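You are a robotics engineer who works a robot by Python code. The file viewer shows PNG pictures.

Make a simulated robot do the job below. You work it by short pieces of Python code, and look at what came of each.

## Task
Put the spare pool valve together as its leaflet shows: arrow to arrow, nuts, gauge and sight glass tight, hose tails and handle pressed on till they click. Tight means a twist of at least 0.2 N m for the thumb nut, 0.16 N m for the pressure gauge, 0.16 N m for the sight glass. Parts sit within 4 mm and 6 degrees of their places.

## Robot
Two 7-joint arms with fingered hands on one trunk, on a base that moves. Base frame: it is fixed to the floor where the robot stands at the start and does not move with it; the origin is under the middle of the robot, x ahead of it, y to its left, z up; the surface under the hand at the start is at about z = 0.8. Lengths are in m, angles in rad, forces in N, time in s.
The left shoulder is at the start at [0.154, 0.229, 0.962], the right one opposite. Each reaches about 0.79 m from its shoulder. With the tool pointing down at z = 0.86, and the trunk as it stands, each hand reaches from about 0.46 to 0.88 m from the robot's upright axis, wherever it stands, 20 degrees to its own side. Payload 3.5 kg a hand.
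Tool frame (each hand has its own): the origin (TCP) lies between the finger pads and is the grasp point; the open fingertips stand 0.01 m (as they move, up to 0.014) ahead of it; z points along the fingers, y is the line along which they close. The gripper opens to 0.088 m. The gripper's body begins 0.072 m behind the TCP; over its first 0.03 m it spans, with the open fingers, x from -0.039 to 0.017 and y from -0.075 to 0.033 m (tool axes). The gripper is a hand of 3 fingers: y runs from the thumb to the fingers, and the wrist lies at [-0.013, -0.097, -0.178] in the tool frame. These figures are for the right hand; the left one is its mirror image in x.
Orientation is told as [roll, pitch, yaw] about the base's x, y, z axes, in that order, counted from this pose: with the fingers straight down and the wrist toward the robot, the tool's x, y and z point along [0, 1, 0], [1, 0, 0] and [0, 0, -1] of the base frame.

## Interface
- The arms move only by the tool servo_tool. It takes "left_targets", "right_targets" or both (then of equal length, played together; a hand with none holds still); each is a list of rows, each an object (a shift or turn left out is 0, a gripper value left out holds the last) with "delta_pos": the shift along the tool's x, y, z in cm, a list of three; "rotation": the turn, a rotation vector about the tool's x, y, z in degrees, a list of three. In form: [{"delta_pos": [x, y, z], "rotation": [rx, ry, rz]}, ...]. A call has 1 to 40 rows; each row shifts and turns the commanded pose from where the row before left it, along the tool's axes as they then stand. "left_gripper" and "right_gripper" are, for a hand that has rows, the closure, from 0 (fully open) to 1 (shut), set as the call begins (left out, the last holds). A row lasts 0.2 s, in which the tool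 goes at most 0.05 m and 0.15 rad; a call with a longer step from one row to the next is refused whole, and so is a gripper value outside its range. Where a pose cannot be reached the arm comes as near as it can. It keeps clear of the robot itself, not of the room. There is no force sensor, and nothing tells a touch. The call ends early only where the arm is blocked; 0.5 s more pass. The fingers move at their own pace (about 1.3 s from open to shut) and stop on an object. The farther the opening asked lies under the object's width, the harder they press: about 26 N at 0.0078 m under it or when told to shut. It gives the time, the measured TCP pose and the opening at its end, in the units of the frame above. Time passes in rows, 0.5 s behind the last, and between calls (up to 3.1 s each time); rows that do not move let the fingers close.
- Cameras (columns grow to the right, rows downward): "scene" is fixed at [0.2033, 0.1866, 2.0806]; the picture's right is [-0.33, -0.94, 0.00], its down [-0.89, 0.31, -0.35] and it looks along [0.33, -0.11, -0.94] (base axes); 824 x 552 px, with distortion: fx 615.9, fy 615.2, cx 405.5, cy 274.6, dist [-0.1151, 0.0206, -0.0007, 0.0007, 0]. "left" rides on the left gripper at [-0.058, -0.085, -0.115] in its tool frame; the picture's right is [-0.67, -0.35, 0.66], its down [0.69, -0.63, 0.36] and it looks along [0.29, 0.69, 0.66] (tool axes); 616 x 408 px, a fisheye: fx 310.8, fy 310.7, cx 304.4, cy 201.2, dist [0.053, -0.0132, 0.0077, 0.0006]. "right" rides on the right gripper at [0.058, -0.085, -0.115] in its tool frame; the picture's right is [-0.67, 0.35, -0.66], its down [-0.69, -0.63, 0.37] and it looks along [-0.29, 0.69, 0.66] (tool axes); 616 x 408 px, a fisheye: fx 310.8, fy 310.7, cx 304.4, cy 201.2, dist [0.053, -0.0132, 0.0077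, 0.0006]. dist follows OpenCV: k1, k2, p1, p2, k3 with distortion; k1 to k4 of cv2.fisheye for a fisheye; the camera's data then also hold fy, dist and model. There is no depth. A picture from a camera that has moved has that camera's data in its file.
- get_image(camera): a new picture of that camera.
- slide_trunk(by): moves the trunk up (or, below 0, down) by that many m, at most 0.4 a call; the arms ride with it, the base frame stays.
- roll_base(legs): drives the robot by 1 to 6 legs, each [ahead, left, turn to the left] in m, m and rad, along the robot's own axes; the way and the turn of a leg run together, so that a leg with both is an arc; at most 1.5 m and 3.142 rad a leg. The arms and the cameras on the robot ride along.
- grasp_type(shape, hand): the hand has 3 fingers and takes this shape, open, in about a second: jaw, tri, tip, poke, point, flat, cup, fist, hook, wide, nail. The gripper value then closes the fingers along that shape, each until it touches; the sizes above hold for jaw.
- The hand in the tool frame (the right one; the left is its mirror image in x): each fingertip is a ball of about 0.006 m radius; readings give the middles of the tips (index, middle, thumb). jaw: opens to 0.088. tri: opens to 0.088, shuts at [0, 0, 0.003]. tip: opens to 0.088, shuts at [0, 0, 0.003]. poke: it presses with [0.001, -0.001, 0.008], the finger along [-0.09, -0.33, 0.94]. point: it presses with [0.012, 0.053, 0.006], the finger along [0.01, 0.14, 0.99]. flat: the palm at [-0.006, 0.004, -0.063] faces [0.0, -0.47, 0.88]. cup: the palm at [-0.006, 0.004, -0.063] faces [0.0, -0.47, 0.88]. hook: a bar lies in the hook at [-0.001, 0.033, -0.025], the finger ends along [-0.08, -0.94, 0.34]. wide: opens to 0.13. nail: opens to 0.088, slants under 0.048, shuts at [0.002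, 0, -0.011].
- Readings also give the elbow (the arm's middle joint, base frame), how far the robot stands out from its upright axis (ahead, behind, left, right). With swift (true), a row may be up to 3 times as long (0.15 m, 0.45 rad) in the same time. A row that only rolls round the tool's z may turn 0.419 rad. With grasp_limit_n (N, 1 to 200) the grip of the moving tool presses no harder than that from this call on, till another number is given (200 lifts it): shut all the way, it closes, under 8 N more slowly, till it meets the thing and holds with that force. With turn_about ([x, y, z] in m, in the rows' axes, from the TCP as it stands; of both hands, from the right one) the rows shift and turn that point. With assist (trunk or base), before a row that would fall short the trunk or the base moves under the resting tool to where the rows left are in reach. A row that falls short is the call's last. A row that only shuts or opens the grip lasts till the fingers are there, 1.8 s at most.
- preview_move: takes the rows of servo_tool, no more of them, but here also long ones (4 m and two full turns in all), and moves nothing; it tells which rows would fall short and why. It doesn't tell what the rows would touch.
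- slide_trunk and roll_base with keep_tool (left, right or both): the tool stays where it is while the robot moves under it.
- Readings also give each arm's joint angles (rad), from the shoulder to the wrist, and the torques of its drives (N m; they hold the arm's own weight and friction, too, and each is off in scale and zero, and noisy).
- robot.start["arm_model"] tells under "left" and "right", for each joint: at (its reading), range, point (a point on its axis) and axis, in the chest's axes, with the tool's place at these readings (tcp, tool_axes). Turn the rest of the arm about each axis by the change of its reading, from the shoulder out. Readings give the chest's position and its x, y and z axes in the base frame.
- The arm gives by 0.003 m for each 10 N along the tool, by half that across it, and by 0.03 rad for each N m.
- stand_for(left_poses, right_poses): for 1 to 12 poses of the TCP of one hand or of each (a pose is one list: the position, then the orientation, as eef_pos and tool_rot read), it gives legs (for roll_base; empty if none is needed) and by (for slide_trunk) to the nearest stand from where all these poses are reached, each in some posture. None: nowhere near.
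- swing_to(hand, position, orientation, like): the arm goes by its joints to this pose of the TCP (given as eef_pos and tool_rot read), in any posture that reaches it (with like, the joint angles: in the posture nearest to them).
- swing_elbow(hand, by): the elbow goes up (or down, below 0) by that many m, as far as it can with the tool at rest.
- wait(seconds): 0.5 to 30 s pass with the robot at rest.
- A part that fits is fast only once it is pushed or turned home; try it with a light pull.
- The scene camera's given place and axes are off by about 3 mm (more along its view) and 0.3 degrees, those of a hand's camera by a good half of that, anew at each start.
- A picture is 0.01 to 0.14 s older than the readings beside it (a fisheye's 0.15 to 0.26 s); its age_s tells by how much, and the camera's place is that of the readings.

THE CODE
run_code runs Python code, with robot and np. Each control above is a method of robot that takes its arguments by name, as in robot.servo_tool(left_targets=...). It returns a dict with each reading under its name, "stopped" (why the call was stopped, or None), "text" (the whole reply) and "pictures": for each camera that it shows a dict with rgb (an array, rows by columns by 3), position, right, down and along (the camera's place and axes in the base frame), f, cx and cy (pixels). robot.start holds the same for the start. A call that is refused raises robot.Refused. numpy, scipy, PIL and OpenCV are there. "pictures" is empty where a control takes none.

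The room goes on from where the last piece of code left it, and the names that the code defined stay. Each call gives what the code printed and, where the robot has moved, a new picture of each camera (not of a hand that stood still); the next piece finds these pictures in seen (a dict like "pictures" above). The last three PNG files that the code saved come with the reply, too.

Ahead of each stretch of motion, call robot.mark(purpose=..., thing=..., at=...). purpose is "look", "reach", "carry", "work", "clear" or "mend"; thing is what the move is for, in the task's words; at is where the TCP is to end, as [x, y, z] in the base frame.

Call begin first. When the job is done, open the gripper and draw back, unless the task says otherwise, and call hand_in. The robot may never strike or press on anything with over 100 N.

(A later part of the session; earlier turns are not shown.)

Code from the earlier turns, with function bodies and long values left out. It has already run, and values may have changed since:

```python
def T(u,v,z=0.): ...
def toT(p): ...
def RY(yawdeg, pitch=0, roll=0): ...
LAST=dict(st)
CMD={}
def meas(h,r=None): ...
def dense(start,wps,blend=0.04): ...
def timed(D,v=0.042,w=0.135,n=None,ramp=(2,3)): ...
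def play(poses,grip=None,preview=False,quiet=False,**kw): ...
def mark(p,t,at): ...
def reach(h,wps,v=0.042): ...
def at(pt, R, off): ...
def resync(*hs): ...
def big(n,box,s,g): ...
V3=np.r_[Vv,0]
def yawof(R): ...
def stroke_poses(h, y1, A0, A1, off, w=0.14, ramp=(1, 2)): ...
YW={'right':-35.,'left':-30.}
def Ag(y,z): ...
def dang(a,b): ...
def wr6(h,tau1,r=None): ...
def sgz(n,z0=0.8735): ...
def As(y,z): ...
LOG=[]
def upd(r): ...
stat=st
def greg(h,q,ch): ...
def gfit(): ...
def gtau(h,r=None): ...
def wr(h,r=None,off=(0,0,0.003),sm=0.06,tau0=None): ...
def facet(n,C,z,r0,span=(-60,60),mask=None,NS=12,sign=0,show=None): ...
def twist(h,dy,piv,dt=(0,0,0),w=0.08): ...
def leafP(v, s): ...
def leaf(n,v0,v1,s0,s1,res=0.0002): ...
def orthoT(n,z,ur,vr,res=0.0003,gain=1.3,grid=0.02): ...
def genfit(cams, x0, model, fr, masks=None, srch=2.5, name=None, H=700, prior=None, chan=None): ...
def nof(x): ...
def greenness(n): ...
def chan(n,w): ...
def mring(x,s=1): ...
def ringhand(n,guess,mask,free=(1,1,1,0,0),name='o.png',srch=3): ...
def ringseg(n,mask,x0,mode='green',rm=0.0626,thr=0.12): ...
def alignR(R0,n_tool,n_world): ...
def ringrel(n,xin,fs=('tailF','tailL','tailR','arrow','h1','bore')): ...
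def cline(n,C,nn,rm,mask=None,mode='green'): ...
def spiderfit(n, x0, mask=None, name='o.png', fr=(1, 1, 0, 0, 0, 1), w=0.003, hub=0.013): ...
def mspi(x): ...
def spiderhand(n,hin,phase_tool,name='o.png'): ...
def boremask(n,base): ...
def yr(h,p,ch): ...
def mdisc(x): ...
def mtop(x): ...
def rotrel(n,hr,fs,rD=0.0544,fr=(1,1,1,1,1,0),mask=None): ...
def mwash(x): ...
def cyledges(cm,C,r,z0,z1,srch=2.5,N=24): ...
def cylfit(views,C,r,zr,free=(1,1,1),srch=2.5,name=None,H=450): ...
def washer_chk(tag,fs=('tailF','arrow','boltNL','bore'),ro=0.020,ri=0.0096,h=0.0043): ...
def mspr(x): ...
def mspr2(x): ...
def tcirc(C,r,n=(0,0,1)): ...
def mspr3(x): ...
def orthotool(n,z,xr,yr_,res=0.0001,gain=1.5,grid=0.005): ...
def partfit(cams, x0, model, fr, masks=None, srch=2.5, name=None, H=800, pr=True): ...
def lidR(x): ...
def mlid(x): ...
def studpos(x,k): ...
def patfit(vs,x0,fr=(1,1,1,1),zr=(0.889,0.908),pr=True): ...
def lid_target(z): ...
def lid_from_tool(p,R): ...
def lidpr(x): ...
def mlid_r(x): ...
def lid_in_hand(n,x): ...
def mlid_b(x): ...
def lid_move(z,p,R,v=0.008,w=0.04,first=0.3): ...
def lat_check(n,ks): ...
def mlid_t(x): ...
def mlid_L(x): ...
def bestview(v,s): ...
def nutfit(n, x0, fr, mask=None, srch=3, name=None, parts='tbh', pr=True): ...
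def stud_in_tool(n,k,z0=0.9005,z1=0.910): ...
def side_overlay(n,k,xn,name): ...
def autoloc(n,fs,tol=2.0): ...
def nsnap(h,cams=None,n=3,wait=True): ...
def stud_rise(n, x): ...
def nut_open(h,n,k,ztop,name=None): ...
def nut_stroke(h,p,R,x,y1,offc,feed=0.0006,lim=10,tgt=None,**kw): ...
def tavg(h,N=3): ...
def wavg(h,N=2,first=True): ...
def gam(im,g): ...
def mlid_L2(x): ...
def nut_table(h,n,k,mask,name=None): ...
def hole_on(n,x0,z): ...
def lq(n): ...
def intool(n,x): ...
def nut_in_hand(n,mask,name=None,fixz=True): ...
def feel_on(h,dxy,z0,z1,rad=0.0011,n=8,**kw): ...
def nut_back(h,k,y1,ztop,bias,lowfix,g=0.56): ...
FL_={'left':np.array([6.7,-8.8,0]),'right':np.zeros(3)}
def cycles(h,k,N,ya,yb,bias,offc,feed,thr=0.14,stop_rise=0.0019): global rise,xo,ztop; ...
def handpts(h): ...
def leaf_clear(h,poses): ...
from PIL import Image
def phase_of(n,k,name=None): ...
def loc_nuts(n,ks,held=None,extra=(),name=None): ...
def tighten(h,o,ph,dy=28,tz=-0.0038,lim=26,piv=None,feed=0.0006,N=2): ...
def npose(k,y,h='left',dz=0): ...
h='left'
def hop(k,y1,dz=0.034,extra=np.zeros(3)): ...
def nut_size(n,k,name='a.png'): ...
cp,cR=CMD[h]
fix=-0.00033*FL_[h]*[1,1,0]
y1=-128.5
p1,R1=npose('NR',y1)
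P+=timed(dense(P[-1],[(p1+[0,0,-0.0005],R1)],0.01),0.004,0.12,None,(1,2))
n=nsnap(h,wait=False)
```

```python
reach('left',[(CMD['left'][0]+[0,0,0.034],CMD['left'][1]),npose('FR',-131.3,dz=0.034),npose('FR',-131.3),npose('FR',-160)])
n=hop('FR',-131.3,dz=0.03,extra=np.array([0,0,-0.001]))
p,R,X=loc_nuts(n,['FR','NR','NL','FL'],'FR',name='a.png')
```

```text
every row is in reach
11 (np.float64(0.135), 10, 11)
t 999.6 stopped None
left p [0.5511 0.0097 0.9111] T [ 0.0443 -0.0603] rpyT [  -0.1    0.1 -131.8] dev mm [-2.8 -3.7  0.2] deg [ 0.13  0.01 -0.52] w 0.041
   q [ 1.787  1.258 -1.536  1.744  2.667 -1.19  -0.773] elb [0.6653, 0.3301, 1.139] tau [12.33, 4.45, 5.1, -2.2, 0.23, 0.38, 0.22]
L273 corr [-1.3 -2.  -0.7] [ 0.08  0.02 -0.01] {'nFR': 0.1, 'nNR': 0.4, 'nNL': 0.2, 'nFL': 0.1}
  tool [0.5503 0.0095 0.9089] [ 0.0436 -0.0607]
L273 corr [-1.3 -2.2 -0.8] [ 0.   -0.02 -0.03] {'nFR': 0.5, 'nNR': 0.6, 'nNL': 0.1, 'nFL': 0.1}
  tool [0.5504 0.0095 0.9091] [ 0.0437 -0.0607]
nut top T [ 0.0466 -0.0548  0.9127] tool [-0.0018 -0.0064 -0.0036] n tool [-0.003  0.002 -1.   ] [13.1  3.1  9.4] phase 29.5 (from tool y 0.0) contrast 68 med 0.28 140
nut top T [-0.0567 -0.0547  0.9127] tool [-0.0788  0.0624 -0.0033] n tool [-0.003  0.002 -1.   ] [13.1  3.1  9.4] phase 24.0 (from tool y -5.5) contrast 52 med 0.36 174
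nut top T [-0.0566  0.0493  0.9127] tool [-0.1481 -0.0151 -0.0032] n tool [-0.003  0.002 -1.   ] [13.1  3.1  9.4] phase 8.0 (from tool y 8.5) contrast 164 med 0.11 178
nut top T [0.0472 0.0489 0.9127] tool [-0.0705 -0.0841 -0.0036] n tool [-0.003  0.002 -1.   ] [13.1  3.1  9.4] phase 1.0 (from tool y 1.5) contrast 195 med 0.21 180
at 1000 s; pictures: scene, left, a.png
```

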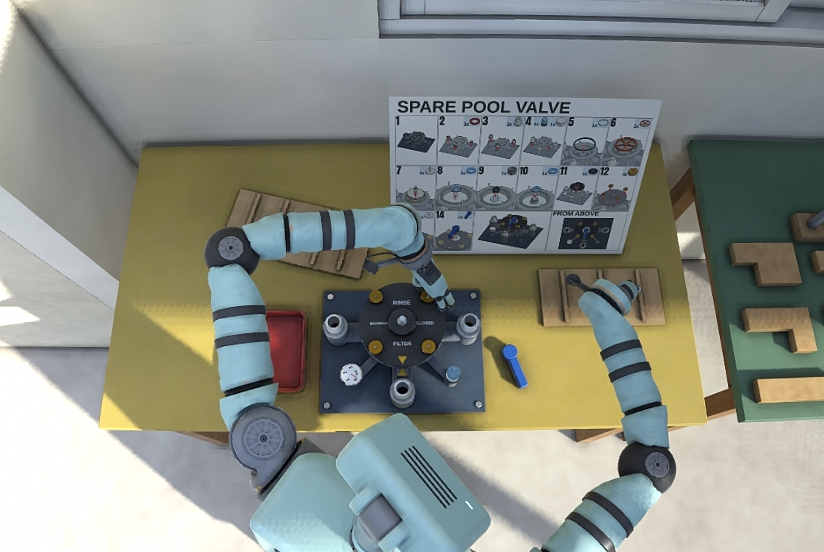

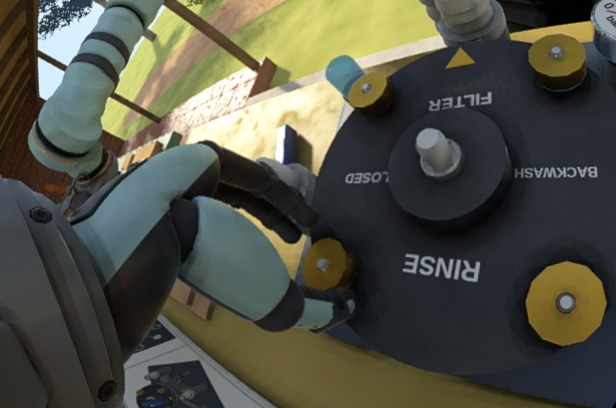

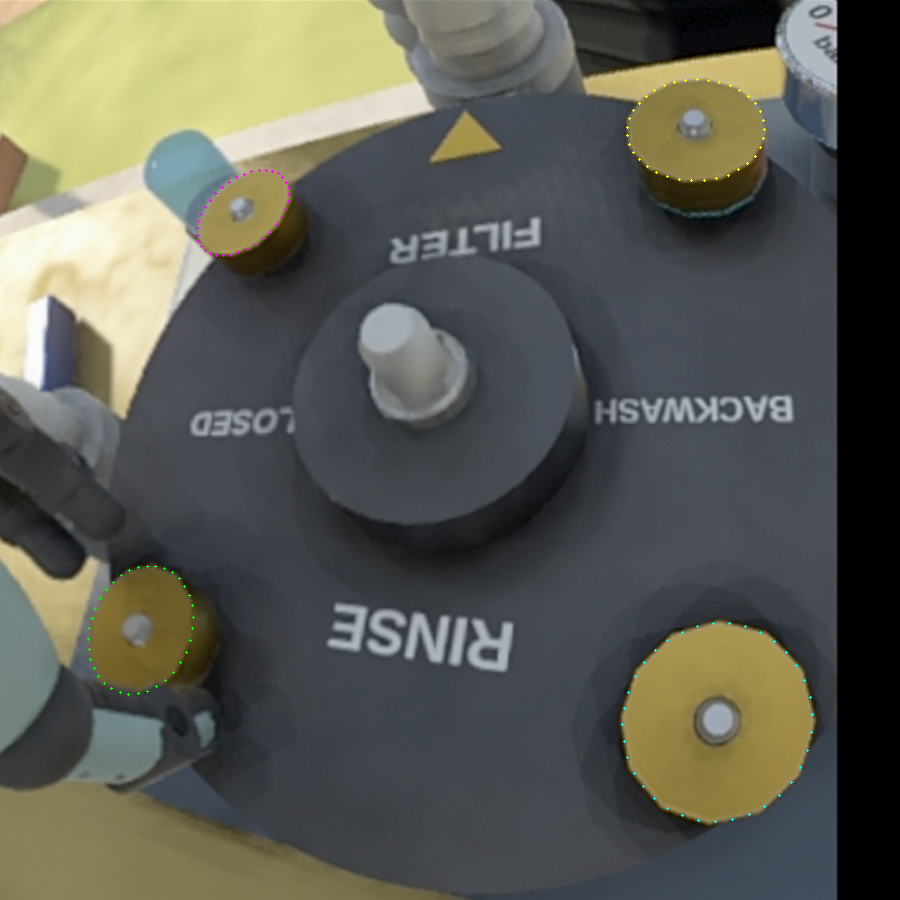

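```python
w_=tighten('left',intool(n,X['FR']),0,27,tz=-0.0047,piv=(0.0,-0.001,0),N=2,feed=0.0003)
stat(h)
for r_ in LOG[-3:]:wr(h,r_)
n=nsnap(h,wait=False);Image.fromarray(big(n,(270,210,370,310),7,1.8)).save('b.png')
```

```text
yaw -159 tau [12.93, 4.39, 5.14, -0.78, 0.66, -0.02, 0.16] dev [0.4 0.3 2.8] tips [[-4.5, 14.5], [11.6, 12.8], [-6.2, -15.0]]
  F [-1.8  0.6  0.3] Ftool [-0.7  1.8 -0.3] M [-0.   -0.   -0.25] sdMz 0.05 chi2 [3.1]
yaw -159 tau [13.14, 3.71, 6.05, -1.45, 0.55, 0.42, -0.03] dev [0.5 1.4 0.4] tips [[-4.5, 14.5], [10.4, 13.1], [-3.5, -15.0]]
  F [-1.8  2.6  0.6] Ftool [-2.6  1.7 -0.6] M [-0.01 -0.01 -0.22] sdMz 0.05 chi2 [2.4]
  F [-2.1  0.9 -0.1] Ftool [-1.   2.   0.2] M [-0.02 -0.02 -0.22] sdMz 0.05 chi2 [7.6]
  F [-1.6 -1.4  0.3] Ftool [ 1.4  1.7 -0.3] M [-0.01 -0.   -0.3 ] sdMz 0.05 chi2 [1.7]
at 1005 s; pictures: scene, left, b.png
```

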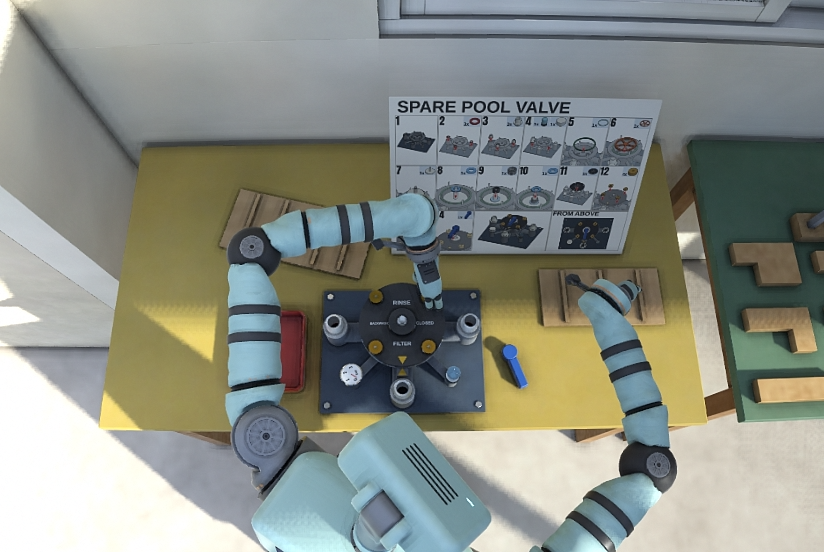

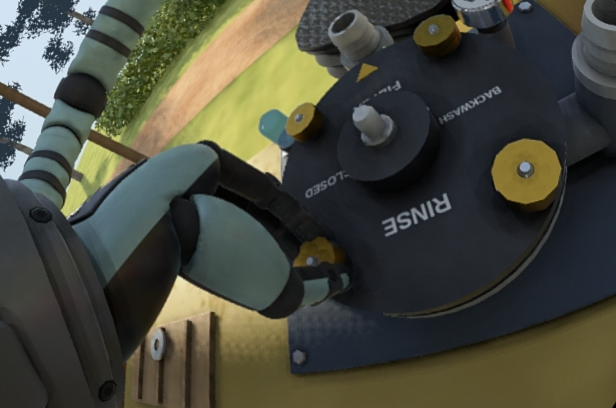

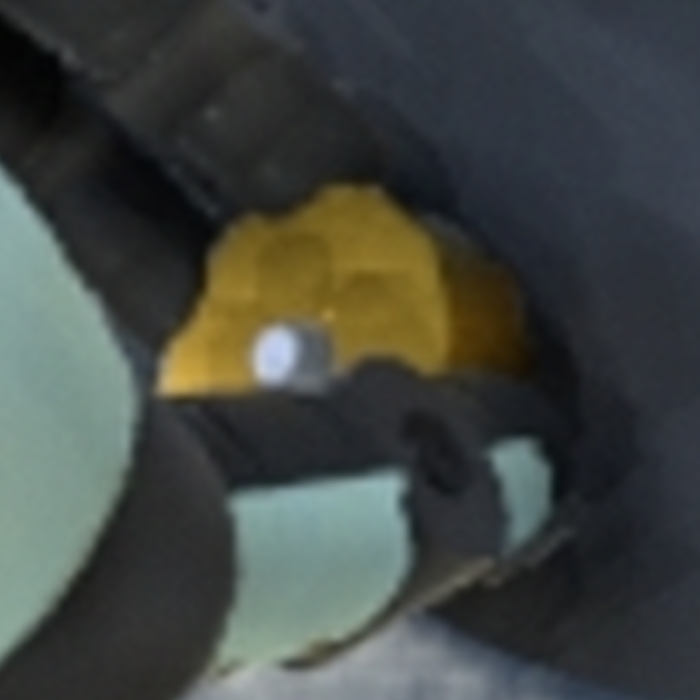

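```python
reach('left',[(CMD['left'][0],RY(-172))])
r=twist(h,10,(0.0,-0.001,0),dt=(0,-0.0003,0.0003))
w_=wavg(h,2);FL_[h]=w_[:3];stat(h)
for r_ in LOG[-3:]:wr(h,r_)
```

```text
every row is in reach
yaw -169 tau [14.15, 4.4, 5.65, -1.13, 0.21, 0.41, -0.19] dev [0.5 1.6 2.4] tips [[-4.1, 11.5], [7.9, 12.9], [-1.8, -13.9]]
  F [ 0.  -3.9 -0.9] Ftool [ 3.9 -0.5  0.9] M [-0.   -0.   -0.38] sdMz 0.05 chi2 [0.4]
yaw -169 tau [13.9, 4.28, 5.6, -1.36, 0.1, 0.42, -0.2] dev [0.5 1.5 2.4] tips [[-4.1, 11.5], [7.9, 12.9], [-1.8, -13.9]]
  F [-0.2 -3.5 -0.4] Ftool [ 3.5 -0.2  0.5] M [-0.   -0.01 -0.39] sdMz 0.05 chi2 [0.9]
  F [ 0.3 -4.3 -1.1] Ftool [ 4.2 -0.8  1.1] M [-0.   -0.   -0.39] sdMz 0.05 chi2 [0.3]
  F [ 0.  -4.  -1.1] Ftool [ 4.  -0.5  1.1] M [-0.   -0.   -0.37] sdMz 0.05 chi2 [0.3]
at 1007 s; pictures: scene, left
```

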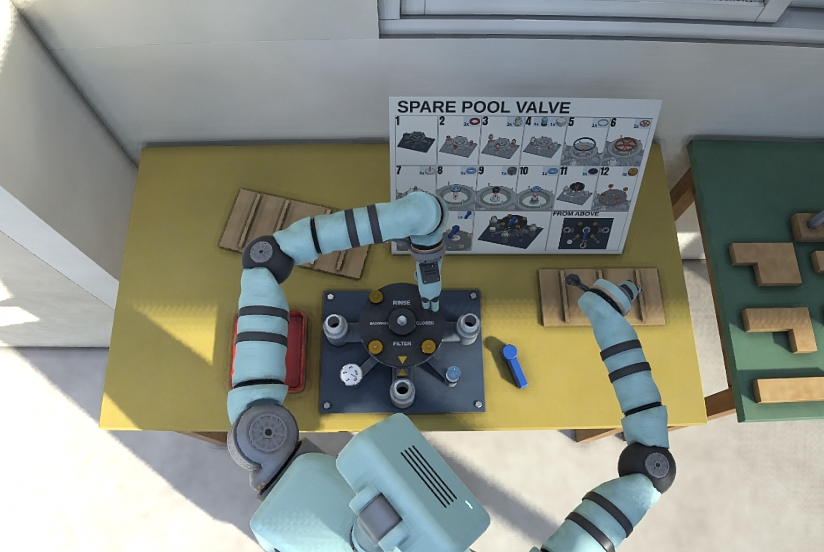

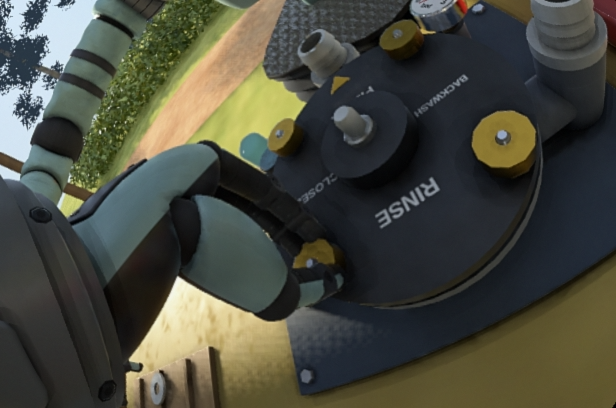

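```python
n=hop('FL',-70.3,dz=0.032,extra=np.array([0,0,-0.001])+0.002*V3)
p,R,X=loc_nuts(n,['FL','NL','NR','FR'],'FL',name='a.png')
```

```text
21 (np.float64(0.115), 1, 11)
t 1009.1 stopped None
left p [0.5548 0.0186 0.9324] T [ 0.0449 -0.0507] rpyT [  0.6   0.2 192.1] dev mm [-33.4 -93.1  21.5] deg [ -0.35  -0.58 -97.57] w 0.041
   q [ 1.408  0.953 -0.792  1.511  2.861 -2.224 -0.602] elb [0.6529, 0.2787, 1.0432] tau [13.26, 5.38, 4.57, -0.76, 0.36, 0.36, 0.19]
L275 corr [-0.2 -2.1 -0.7] [-0.02 -0.04 -0.09] {'nFL': 0.2, 'nNL': 0.2, 'nNR': 0.3, 'nFR': 0.2}
  tool [0.5536 0.0185 0.9307] [ 0.0438 -0.0511]
L275 corr [-0.2 -2.1 -0.8] [-0.03 -0.04 -0.09] {'nFL': 0.3, 'nNL': 0.2, 'nNR': 0.3, 'nFR': 0.3}
  tool [0.5536 0.0185 0.9308] [ 0.0438 -0.0511]
nut top T [0.0473 0.0489 0.9127] tool [-0.0972 -0.0245  0.0172] n tool [ 0.009 -0.002 -1.   ] [13.1  3.1  9.4] phase 1.0 (from tool y 7.5) contrast 116 med 0.27 180
nut top T [-0.0568  0.0492  0.9127] tool [-0.1194  0.0772  0.0168] n tool [ 0.009 -0.002 -1.   ] [13.1  3.1  9.4] phase 8.0 (from tool y 14.5) contrast 44 med 0.36 174
nut top T [-0.0566 -0.0543  0.9127] tool [-0.0183  0.0989  0.0177] n tool [ 0.009 -0.002 -1.   ] [13.1  3.1  9.4] phase 22.5 (from tool y -1.0) contrast 44 med 0.21 180
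nut top T [ 0.0466 -0.0549  0.9127] tool [ 0.0041 -0.0019  0.0181] n tool [ 0.009 -0.002 -1.   ] [13.1  3.1  9.4] phase 4.0 (from tool y 10.5) contrast 47 med 0.25 152
at 1010 s; pictures: scene, left, a.png
```

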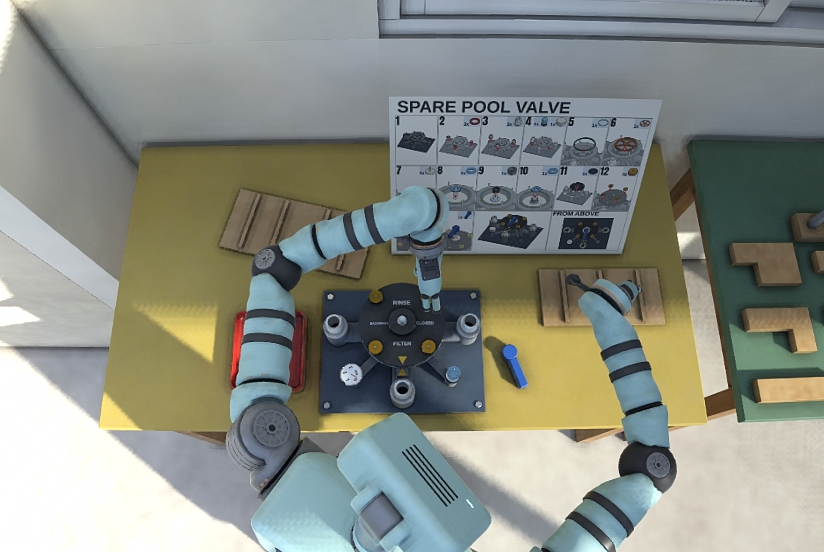

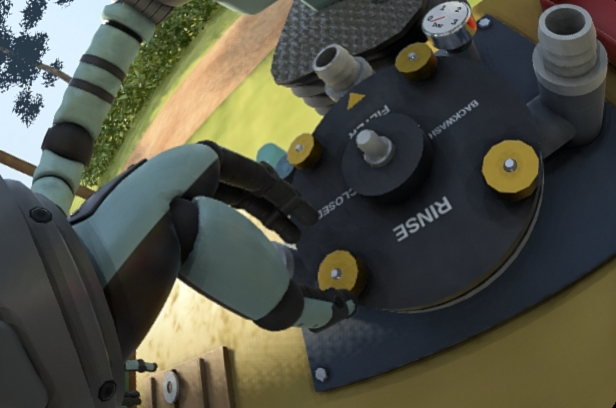

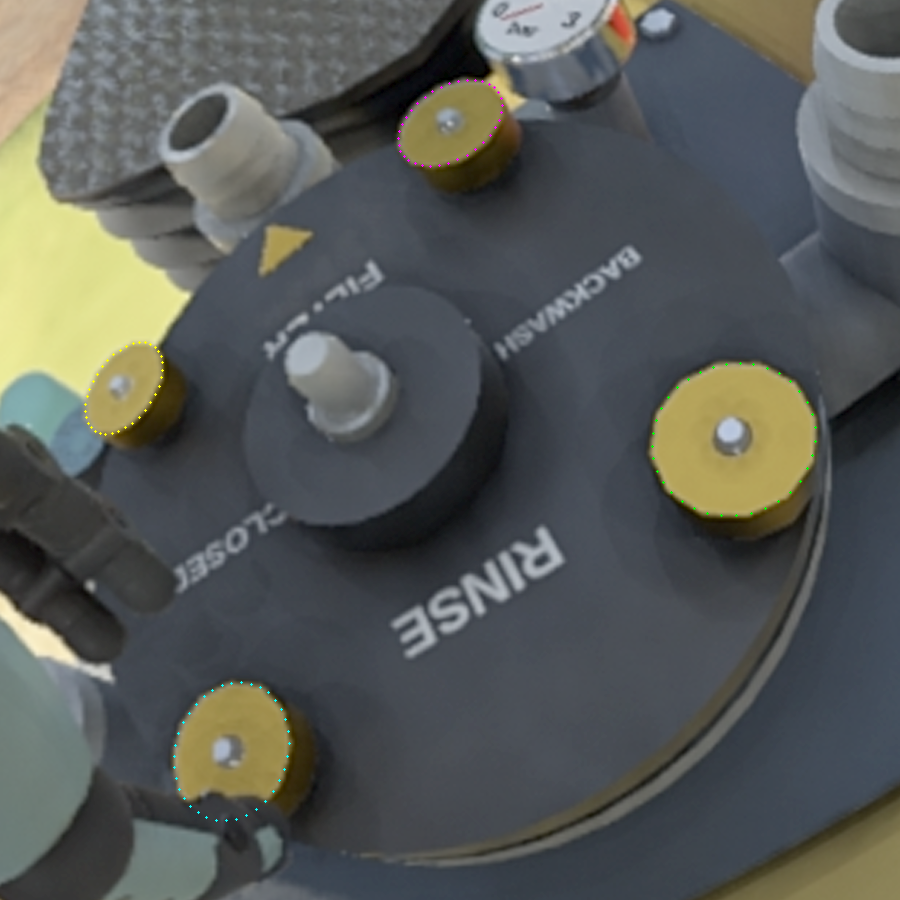

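```python
resync('left');cp,cR=CMD['left'];y1=-70.3;p1,R1=npose('FL',y1);p1=p1+[0,0,-0.001]+0.002*V3
wps=[(cp+[0,0,0.004]+0.01*V3,RY(-150)),(T(0.048,0.01,0.942),RY(-105)),(p1+[0,0,0.03],R1),(p1,R1)]
P=timed(dense(CMD['left'],wps,0.014),0.024,0.12,None,(1,3));r=play({'left':P},preview=True);print(leaf_clear('left',P))
if 'every row' in r['text']:
    mark('reach','thumb nut',p1);r=play({'left':P});YW['left']=y1;n=nsnap('left')
    p,R,X=loc_nuts(n,['FL','NL','NR','FR'],'FL',name='a.png')
```

```text
18 rows: every row is in reach
left fingertips at the last pose, as now bent (base frame): [[0.584, 0.087, 0.908], [0.598, 0.087, 0.908], [0.588, 0.14, 0.909]]
(np.float64(0.127), 0, 11)
t 1013.5 stopped None
left p [0.5883 0.1131 0.9105] T [0.0464 0.0496] rpyT [ -0.2   0.4 -70.2] dev mm [ 0.1  1.4 -0.4] deg [0.4  0.18 0.08] w 0.041
   q [ 0.845  1.689 -0.529  2.321  1.77  -1.047  0.642] elb [0.6382, 0.4957, 1.1089] tau [7.16, 8.06, 4.72, -2.06, -0.07, 0.33, 0.19]
L276 corr [-0.  -0.4 -3.1] [ 0.02 -0.06 -0.02] {'nFL': 0.1, 'nNL': 0.1, 'nNR': 0.1, 'nFR': 0.3}
  tool [0.5886 0.1132 0.9085] [0.0466 0.0498]
L276 corr [-0.2 -0.5 -3.3] [-0.01 -0.01  0.01] {'nFL': 0.2, 'nNL': 0.2, 'nNR': 0.4, 'nFR': 0.3}
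  tool [0.5886 0.1133 0.9086] [0.0466 0.0499]
nut top T [0.0471 0.0488 0.9127] tool [ 0.0001  0.0012 -0.0041] n tool [-0.003 -0.003 -1.   ] [13.1  3.1  9.4] phase 2.0 (from tool y 0.9) contrast 61 med 0.29 172
nut top T [-0.0566  0.0493  0.9127] tool [-0.0973 -0.0344 -0.0037] n tool [-0.003 -0.003 -1.   ] [13.1  3.1  9.4] phase 8.5 (from tool y 7.4) contrast 121 med 0.3 179
nut top T [-0.0567 -0.0548  0.9127] tool [-0.1327  0.0635 -0.0038] n tool [-0.003 -0.003 -1.   ] [13.1  3.1  9.4] phase 26.0 (from tool y -5.1) contrast 65 med 0.26 179
nut top T [ 0.0466 -0.0546  0.9127] tool [-0.0354  0.0983 -0.0043] n tool [-0.003 -0.003 -1.   ] [13.1  3.1  9.4] phase 6.5 (from tool y 5.4) contrast 70 med 0.23 169
at 1014 s; pictures: scene, left, a.png
```

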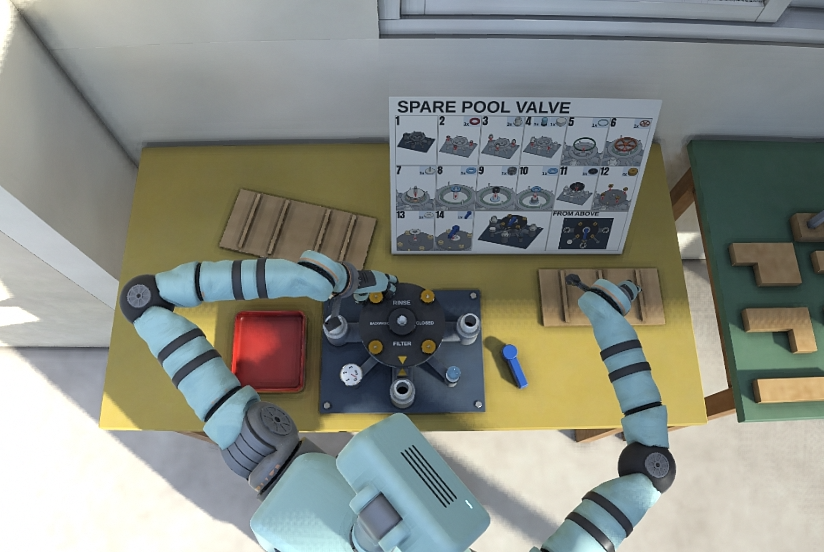

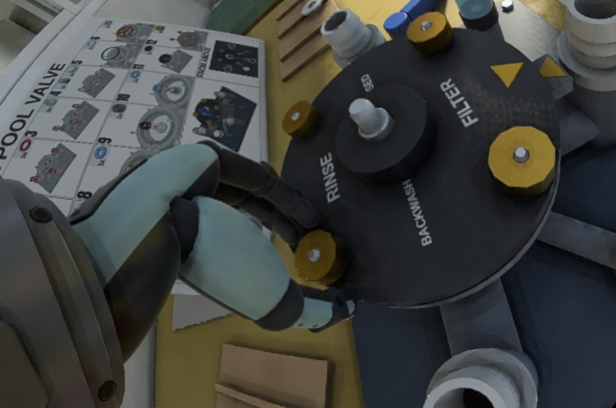

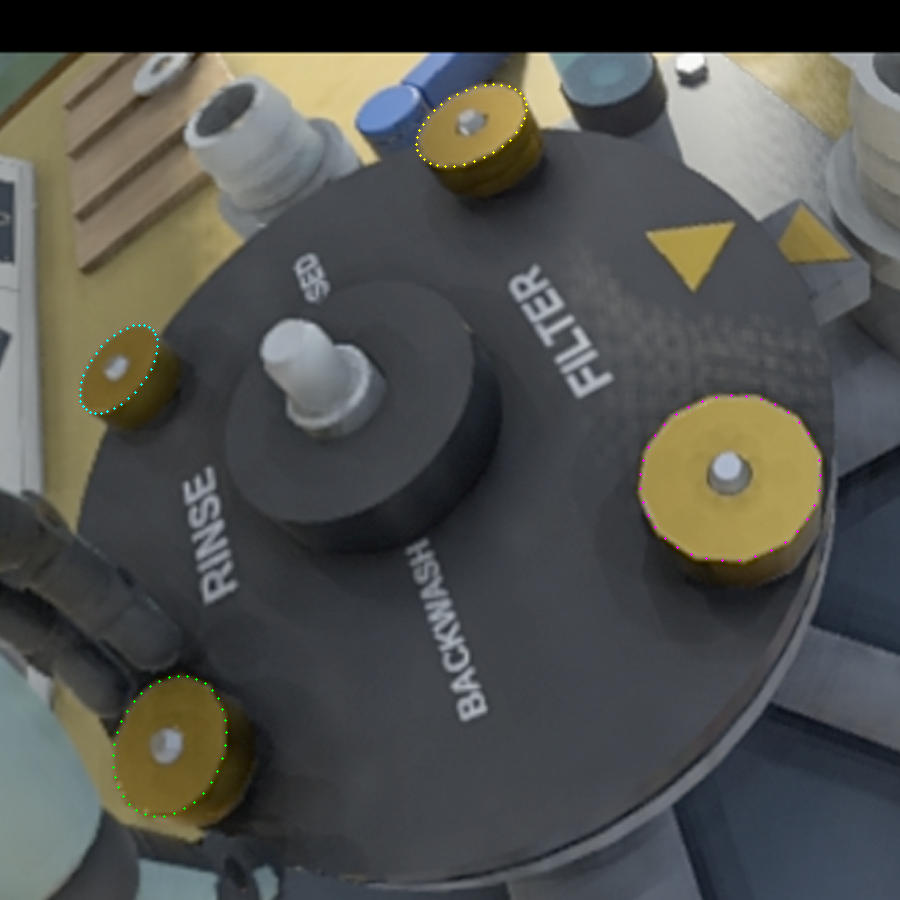

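```python
for r_ in LOG[-2:]:wr(h,r_)
w_=tighten('left',intool(n,X['FL']),0,27,tz=-0.0047,piv=(0.0,-0.001,0),N=2,feed=0.0003)
stat(h)
for r_ in LOG[-3:]:wr(h,r_)
n=nsnap(h,wait=False);Image.fromarray(big(n,(270,210,370,310),7,1.8)).save('b.png')
```

```text
F [0.1 0.7 0.8] Ftool [ 0.1 -0.7 -0.8] M [ 0.01 -0.   -0.06] sdMz 0.06 chi2 [2.5]
  F [0.3 0.5 0.7] Ftool [ 0.3 -0.5 -0.7] M [-0.    0.01 -0.03] sdMz 0.06 chi2 [1.5]
yaw -97 tau [8.27, 7.73, 5.37, -1.12, 0.22, 0.95, 0.09] dev [-0.2  1.3  1.4] tips [[-8.7, 11.0], [11.0, 13.2], [-6.3, -13.9]]
  F [-0.1 -4.1  0.3] Ftool [ 1.7  3.8 -0.3] M [ 0.   -0.   -0.23] sdMz 0.05 chi2 [0.3]
yaw -97 tau [8.48, 8.03, 5.97, -2.05, -0.2, 0.97, -0.01] dev [-2.1  1.5  1.1] tips [[-6.6, 11.4], [11.0, 13.2], [-5.8, -15.0]]
  F [-1.4 -3.4  0. ] Ftool [ 0.2  3.6 -0. ] M [-0.   -0.01 -0.22] sdMz 0.06 chi2 [1.3]
  F [ 0.2 -4.4  0.3] Ftool [ 2.1  3.9 -0.3] M [ 0.    0.   -0.21] sdMz 0.06 chi2 [0.2]
  F [ 0.9 -4.6  0.5] Ftool [ 2.7  3.8 -0.5] M [-0.   -0.01 -0.25] sdMz 0.06 chi2 [0.6]
at 1018 s; pictures: scene, left, b.png
```

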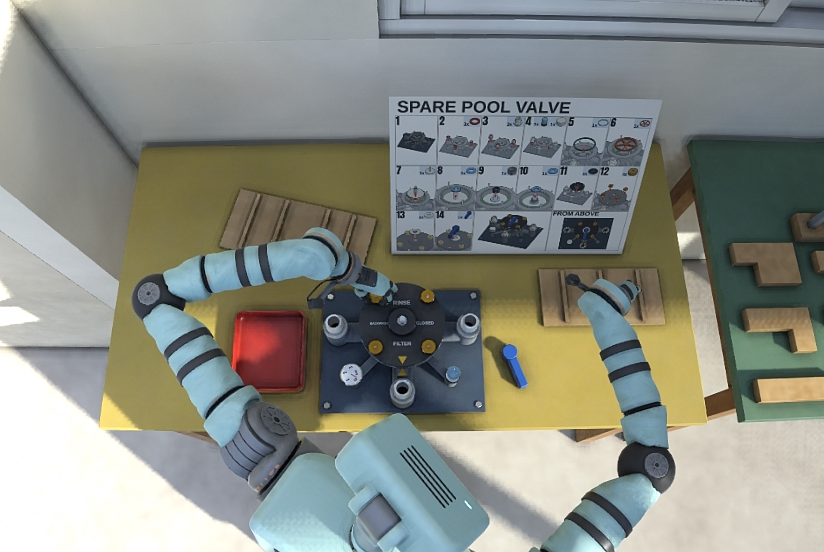

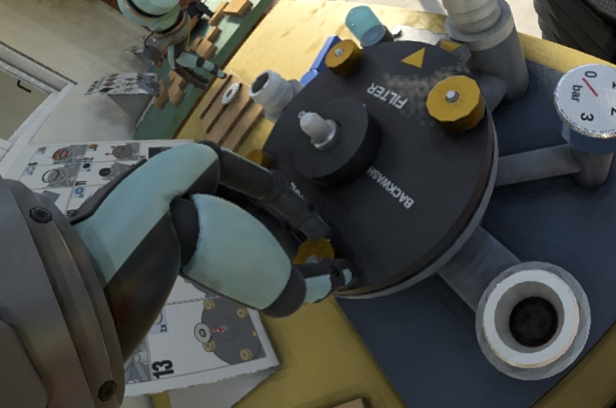

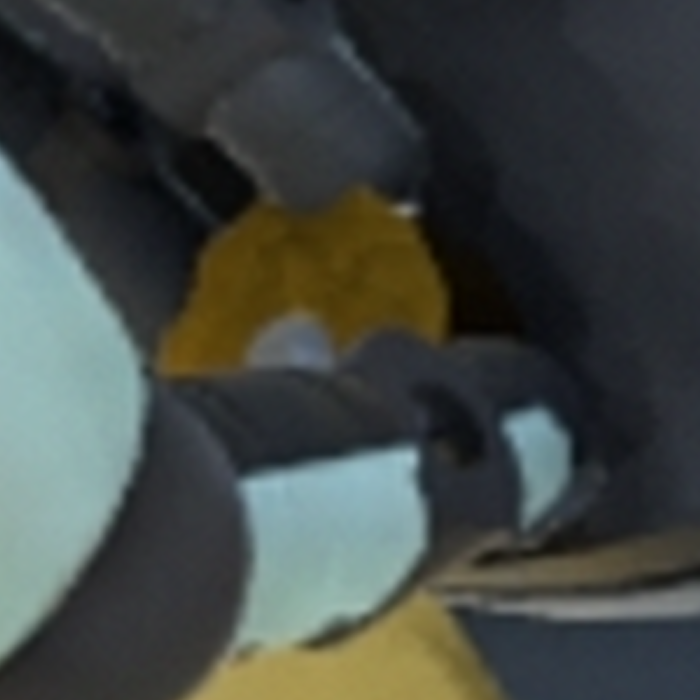

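```python
r=twist(h,12,(0.0,-0.001,0),dt=(-0.0008,-0.001,0.0005))
w_=wavg(h,2);FL_[h]=w_[:3];stat(h)
for r_ in LOG[-3:]:wr(h,r_)
n=nsnap(h,wait=False);Image.fromarray(big(n,(270,210,370,310),7,1.8)).save('b.png')
```

```text
yaw -109 tau [9.88, 10.55, 6.68, -6.03, -2.03, 0.36, -0.26] dev [-3.7  2.9  1.2] tips [[-6.0, 8.3], [8.7, 12.4], [-6.4, -11.3]]
  F [11.8 -1.9  1.1] Ftool [10.5 -5.8 -1. ] M [ 0.    0.   -0.05] sdMz 0.05 chi2 [2.9]
yaw -109 tau [7.9, 11.99, 5.0, -5.85, -1.85, -0.89, -0.1] dev [-5.5 -1.2  1.9] tips [[-6.8, 5.5], [8.6, 9.6], [-10.6, 3.8]]
  F [11.6 -5.6  0.9] Ftool [12.7 -2.6 -0.8] M [ 0.01  0.   -0.11] sdMz 0.06 chi2 [2.6]
  F [12.1 -2.8  2.4] Ftool [11.3 -5.2 -2.3] M [ 0.    0.02 -0.03] sdMz 0.06 chi2 [1.7]
  F [11.9  2.8 -0.1] Ftool [ 7.7 -9.6  0.1] M [ 0.01  0.02 -0.02] sdMz 0.06 chi2 [6.4]
at 1021 s; pictures: scene, left, b.png
```

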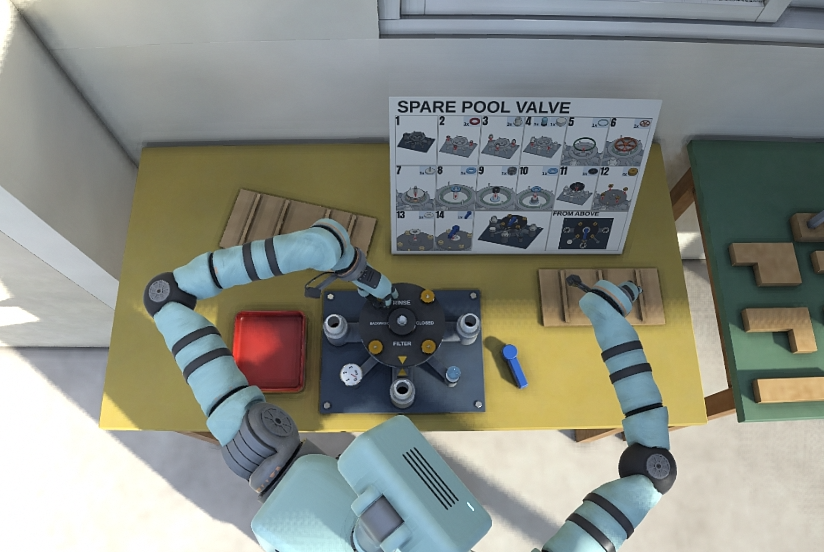

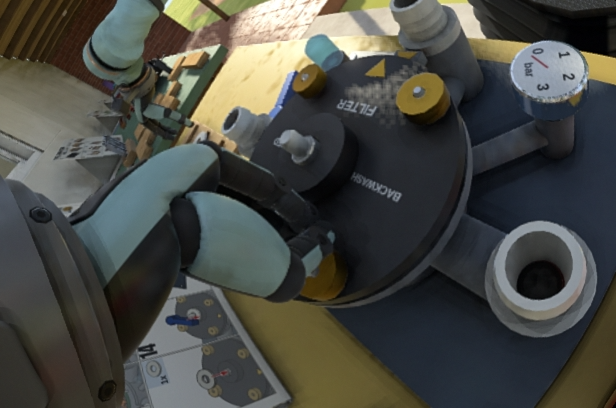

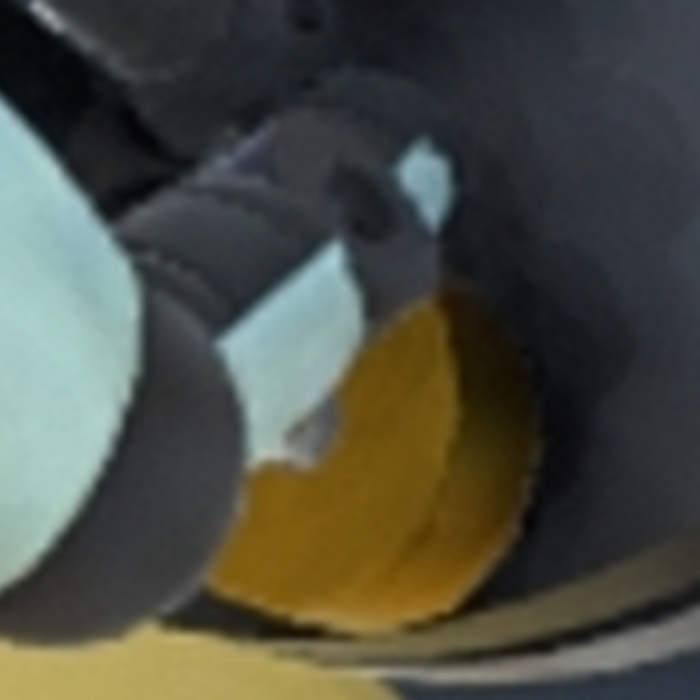

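```python
cp,cR=CMD[h];pm,_=meas(h);d=pm-cp;d[2]=0;d*=1.3
P=[(cp+d*0.6,cR),(cp+d+[0,0,0.003],cR),(cp+d+[0,0,0.012],cR),(cp+d+[0,0,0.022],cR),(cp+d+[0,0,0.026],cR)]
mark('mend','thumb nut',P[-1][0]);r=play({h:P});stat(h);wr(h);FL_[h]=np.zeros(3)
n=nsnap(h);p,R,X=loc_nuts(n,['FL','NL','NR'],None,name='a.png')
```

```text
t 1022.1 stopped None
left p [0.5773 0.1112 0.9357] T [0.0365 0.0443] rpyT [   0.3    0.3 -109.1] dev mm [-1.9  1.2  1.4] deg [ 0.1  -0.44  0.08] w 0.0003
   q [ 0.93   1.541 -0.48   2.094  2.382 -1.346 -0.187] elb [0.6557, 0.4677, 1.0765] tau [7.49, 8.39, 5.22, -1.6, 0.14, 0.48, 0.23]
yaw -109 tau [7.49, 8.39, 5.22, -1.6, 0.14, 0.48, 0.23] dev [-1.9  1.2  1.4] tips [[-4.6, 2.4], [9.1, -7.0], [-7.9, 3.0]]
  F [-0.2 -0.2 -0.2] Ftool [-0.   0.2  0.2] M [-0.01 -0.01 -0.01] sdMz 0.06 chi2 [1.6]
L279 corr [-0.1 -2.4 -2.3] [ 0.02 -0.03 -0.05] {'nFL': 0.1, 'nNL': 0.3, 'nNR': 0.3}
  tool [0.5772 0.1106 0.9337] [0.0366 0.0436]
L279 corr [-0.2 -2.3 -2.3] [ 0.04 -0.01 -0.05] {'nFL': 0.0, 'nNL': 0.1, 'nNR': 0.1}
  tool [0.5772 0.1106 0.9337] [0.0367 0.0437]
nut top T [0.0471 0.0489 0.9127] tool [ 0.0081 -0.0083  0.0211] n tool [ 0.005 -0.001 -1.   ] [13.1  3.1  9.4] phase 3.0 (from tool y 10.8) contrast 91 med 0.24 171
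nut top T [-0.0565  0.0492  0.9127] tool [-0.09    0.0253  0.0206] n tool [ 0.005 -0.001 -1.   ] [13.1  3.1  9.4] phase 7.0 (from tool y 14.8) contrast 104 med 0.22 180
nut top T [-0.057  -0.0544  0.9127] tool [-0.0565  0.1233  0.0207] n tool [ 0.005 -0.001 -1.   ] [13.1  3.1  9.4] phase 24.0 (from tool y 1.8) contrast 29 med 0.24 172
at 1023 s; pictures: scene, left, a.png
```

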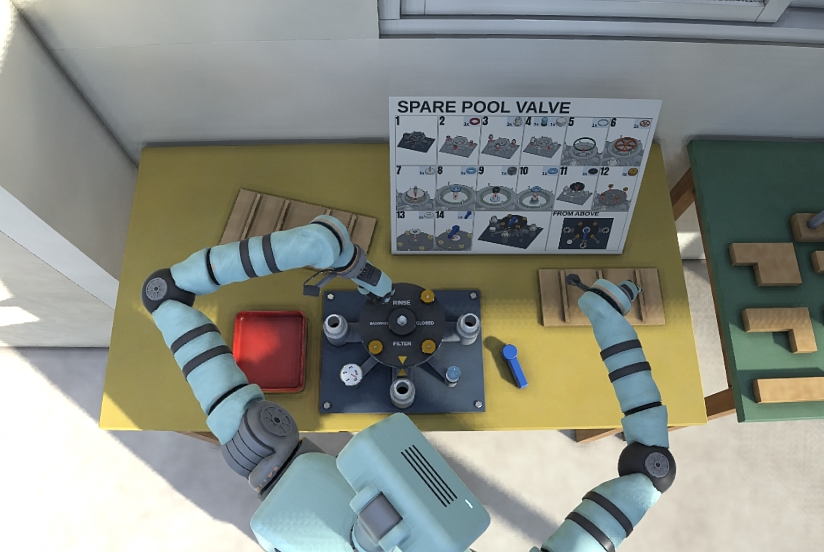

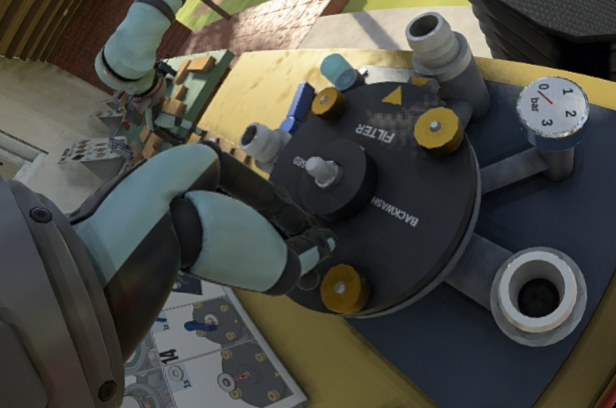

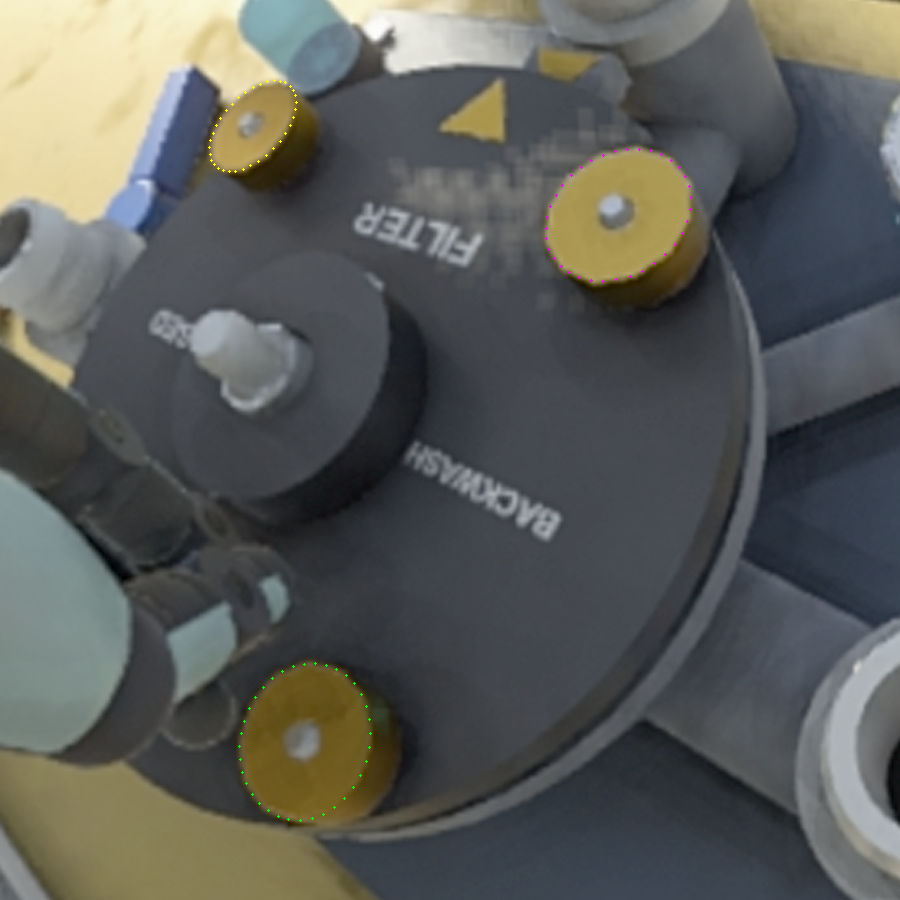

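```python
resync(h);cp,cR=CMD[h];y1=-98.6;C=cp+cR@intool(n,X['FL']);p1=at(C,RY(y1),[0.0003,-0.001,-0.0048])
P=[(cp+(p1-cp)*[f,f,0],RY(-109+(109+y1)*f)) for f in(0.2,0.55,0.85,1)]+[(p1+[0,0,z_],RY(y1)) for z_ in(0.021,0.013,0.006,0.002,0)]
mark('mend','thumb nut',p1);r=play({h:P},{h:0.54});YW[h]=y1;stat(h);wr(h)
n=nsnap(h);p,R,X=loc_nuts(n,['FL','NL','NR'],'FL',name='a.png')
```

```text
t 1024.8 stopped None
left p [0.5902 0.1117 0.9099] T [0.0486 0.0489] rpyT [ -0.1   0.2 -98.6] dev mm [1.5 0.1 1. ] deg [ 0.21  0.02 -0.04] w 0.0389
   q [ 0.836  1.583 -0.487  2.131  2.217 -1.178 -0.093] elb [0.6508, 0.483, 1.0803] tau [7.35, 8.61, 4.82, -1.5, 0.11, 0.44, 0.23]
yaw -99 tau [7.35, 8.61, 4.82, -1.5, 0.11, 0.44, 0.23] dev [1.5 0.1 1. ] tips [[-5.0, 25.9], [8.8, 25.8], [0.0, -26.9]]
  F [-0.3 -0.2 -0.6] Ftool [-0.2  0.3  0.6] M [ 0.   -0.01 -0.01] sdMz 0.06 chi2 [0.5]
L280 corr [-0.3 -0.8 -1.7] [ 0.06 -0.01 -0.06] {'nFL': 0.1, 'nNL': 0.1, 'nNR': 0.2}
  tool [0.589  0.1114 0.9088] [0.0476 0.0482]
L280 corr [-0.3 -0.8 -1.8] [ 0.02 -0.03 -0.1 ] {'nFL': 0.1, 'nNL': 0.1, 'nNR': 0.2}
  tool [0.5891 0.1114 0.9089] [0.0477 0.0483]
nut top T [0.0471 0.0488 0.9127] tool [-0.0006 -0.0005 -0.0038] n tool [-0.002  0.    -1.   ] [13.1  3.1  9.4] phase 1.0 (from tool y -1.7) contrast 95 med 0.25 164
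nut top T [-0.0566  0.0492  0.9127] tool [-0.1032  0.0147 -0.0037] n tool [-0.002  0.    -1.   ] [13.1  3.1  9.4] phase 8.0 (from tool y 5.3) contrast 114 med 0.22 180
nut top T [-0.0569 -0.0543  0.9127] tool [-0.0881  0.1171 -0.0037] n tool [-0.002  0.    -1.   ] [13.1  3.1  9.4] phase 24.5 (from tool y -8.2) contrast 35 med 0.31 173
at 1025 s; pictures: scene, left, a.png
```

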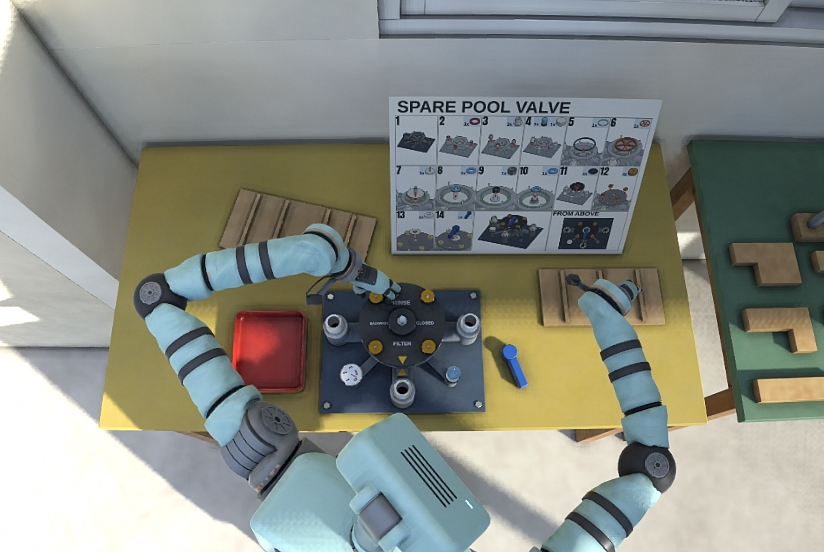

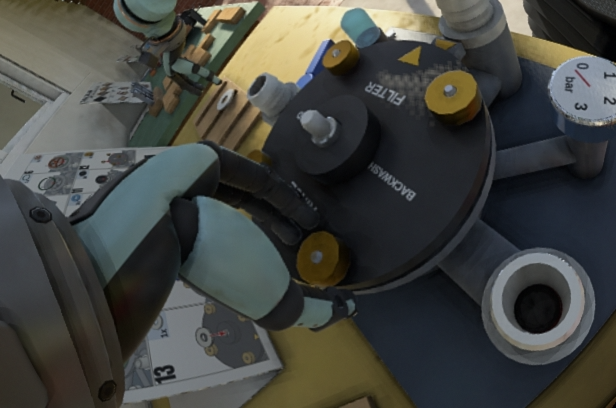

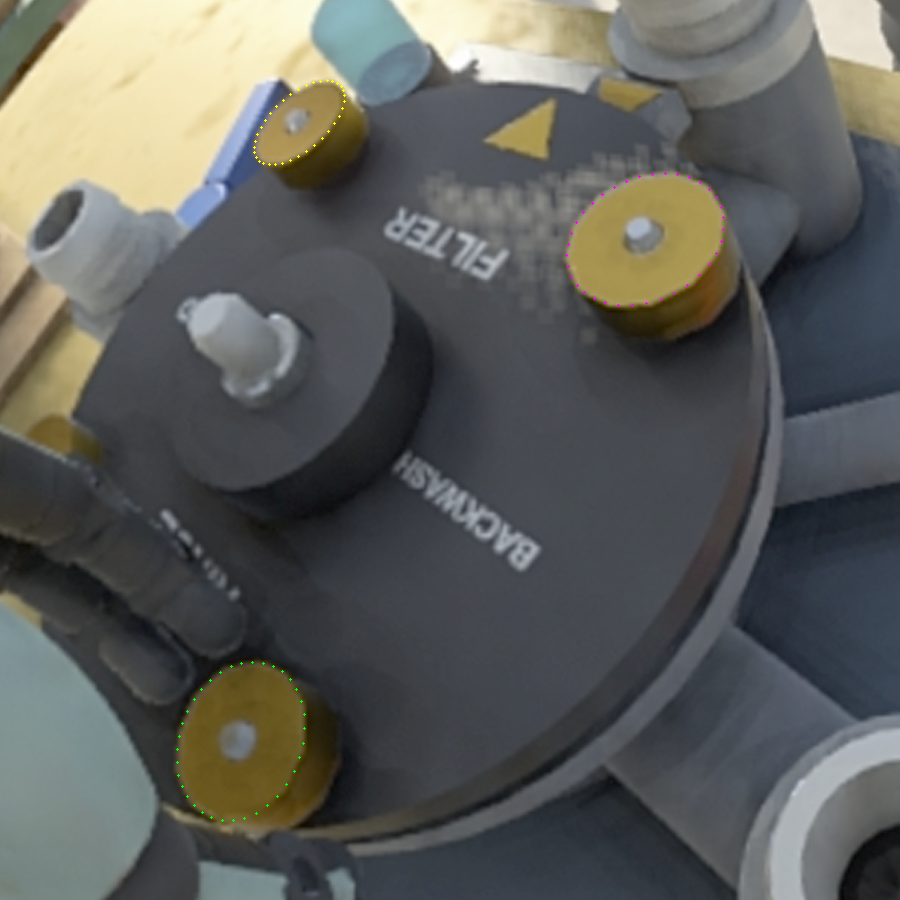

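```python
resync(h);cp,cR=CMD[h];y1=yawof(cR);YW[h]=y1;p1=cp+cR@np.array([-0.0004,0.0003,0.0013]);piv=np.array([0,-0.0005,0]);A=p1+cR@piv
mark('work','thumb nut',p1)
r=play({h:[(p1,cR),(p1,cR)]+stroke_poses(h,y1-27,A,A-[0,0,0.0004],piv,w=0.08,ramp=(0,1))},{h:1.0},quiet=True,grasp_limit_n=26)
stat(h);w_=wavg(h,2);FL_[h]=w_[:3];stat(h)
for r_ in LOG[-3:]:wr(h,r_)
n=nsnap(h,wait=False);Image.fromarray(big(n,(270,210,370,310),7,1.8)).save('b.png')
```

```text
yaw -126 tau [9.58, 8.23, 5.56, -0.37, 0.95, 0.38, 0.33] dev [ 1.6 -0.9 -0.7] tips [[-6.7, 14.7], [10.0, 13.3], [-2.5, -16.9]]
  F [-2.6  2.2  2.4] Ftool [-3.3  0.8 -2.4] M [ 0.   -0.   -0.11] sdMz 0.05 chi2 [0.4]
yaw -126 tau [9.04, 8.16, 5.53, 0.06, 1.01, 0.48, 0.27] dev [ 1.6 -1.  -0.7] tips [[-7.9, 15.0], [9.9, 12.3], [-2.5, -16.9]]
  F [-2.2  2.6  2.7] Ftool [-3.4  0.3 -2.7] M [ 0.01 -0.01 -0.06] sdMz 0.06 chi2 [1.9]
  F [-2.8  2.2  2.5] Ftool [-3.4  1.  -2.6] M [-0.   -0.01 -0.13] sdMz 0.06 chi2 [0.9]
  F [-3.   1.9  2.1] Ftool [-3.3  1.3 -2.1] M [-0.   -0.01 -0.13] sdMz 0.06 chi2 [0.4]
at 1029 s; pictures: scene, left, b.png
```

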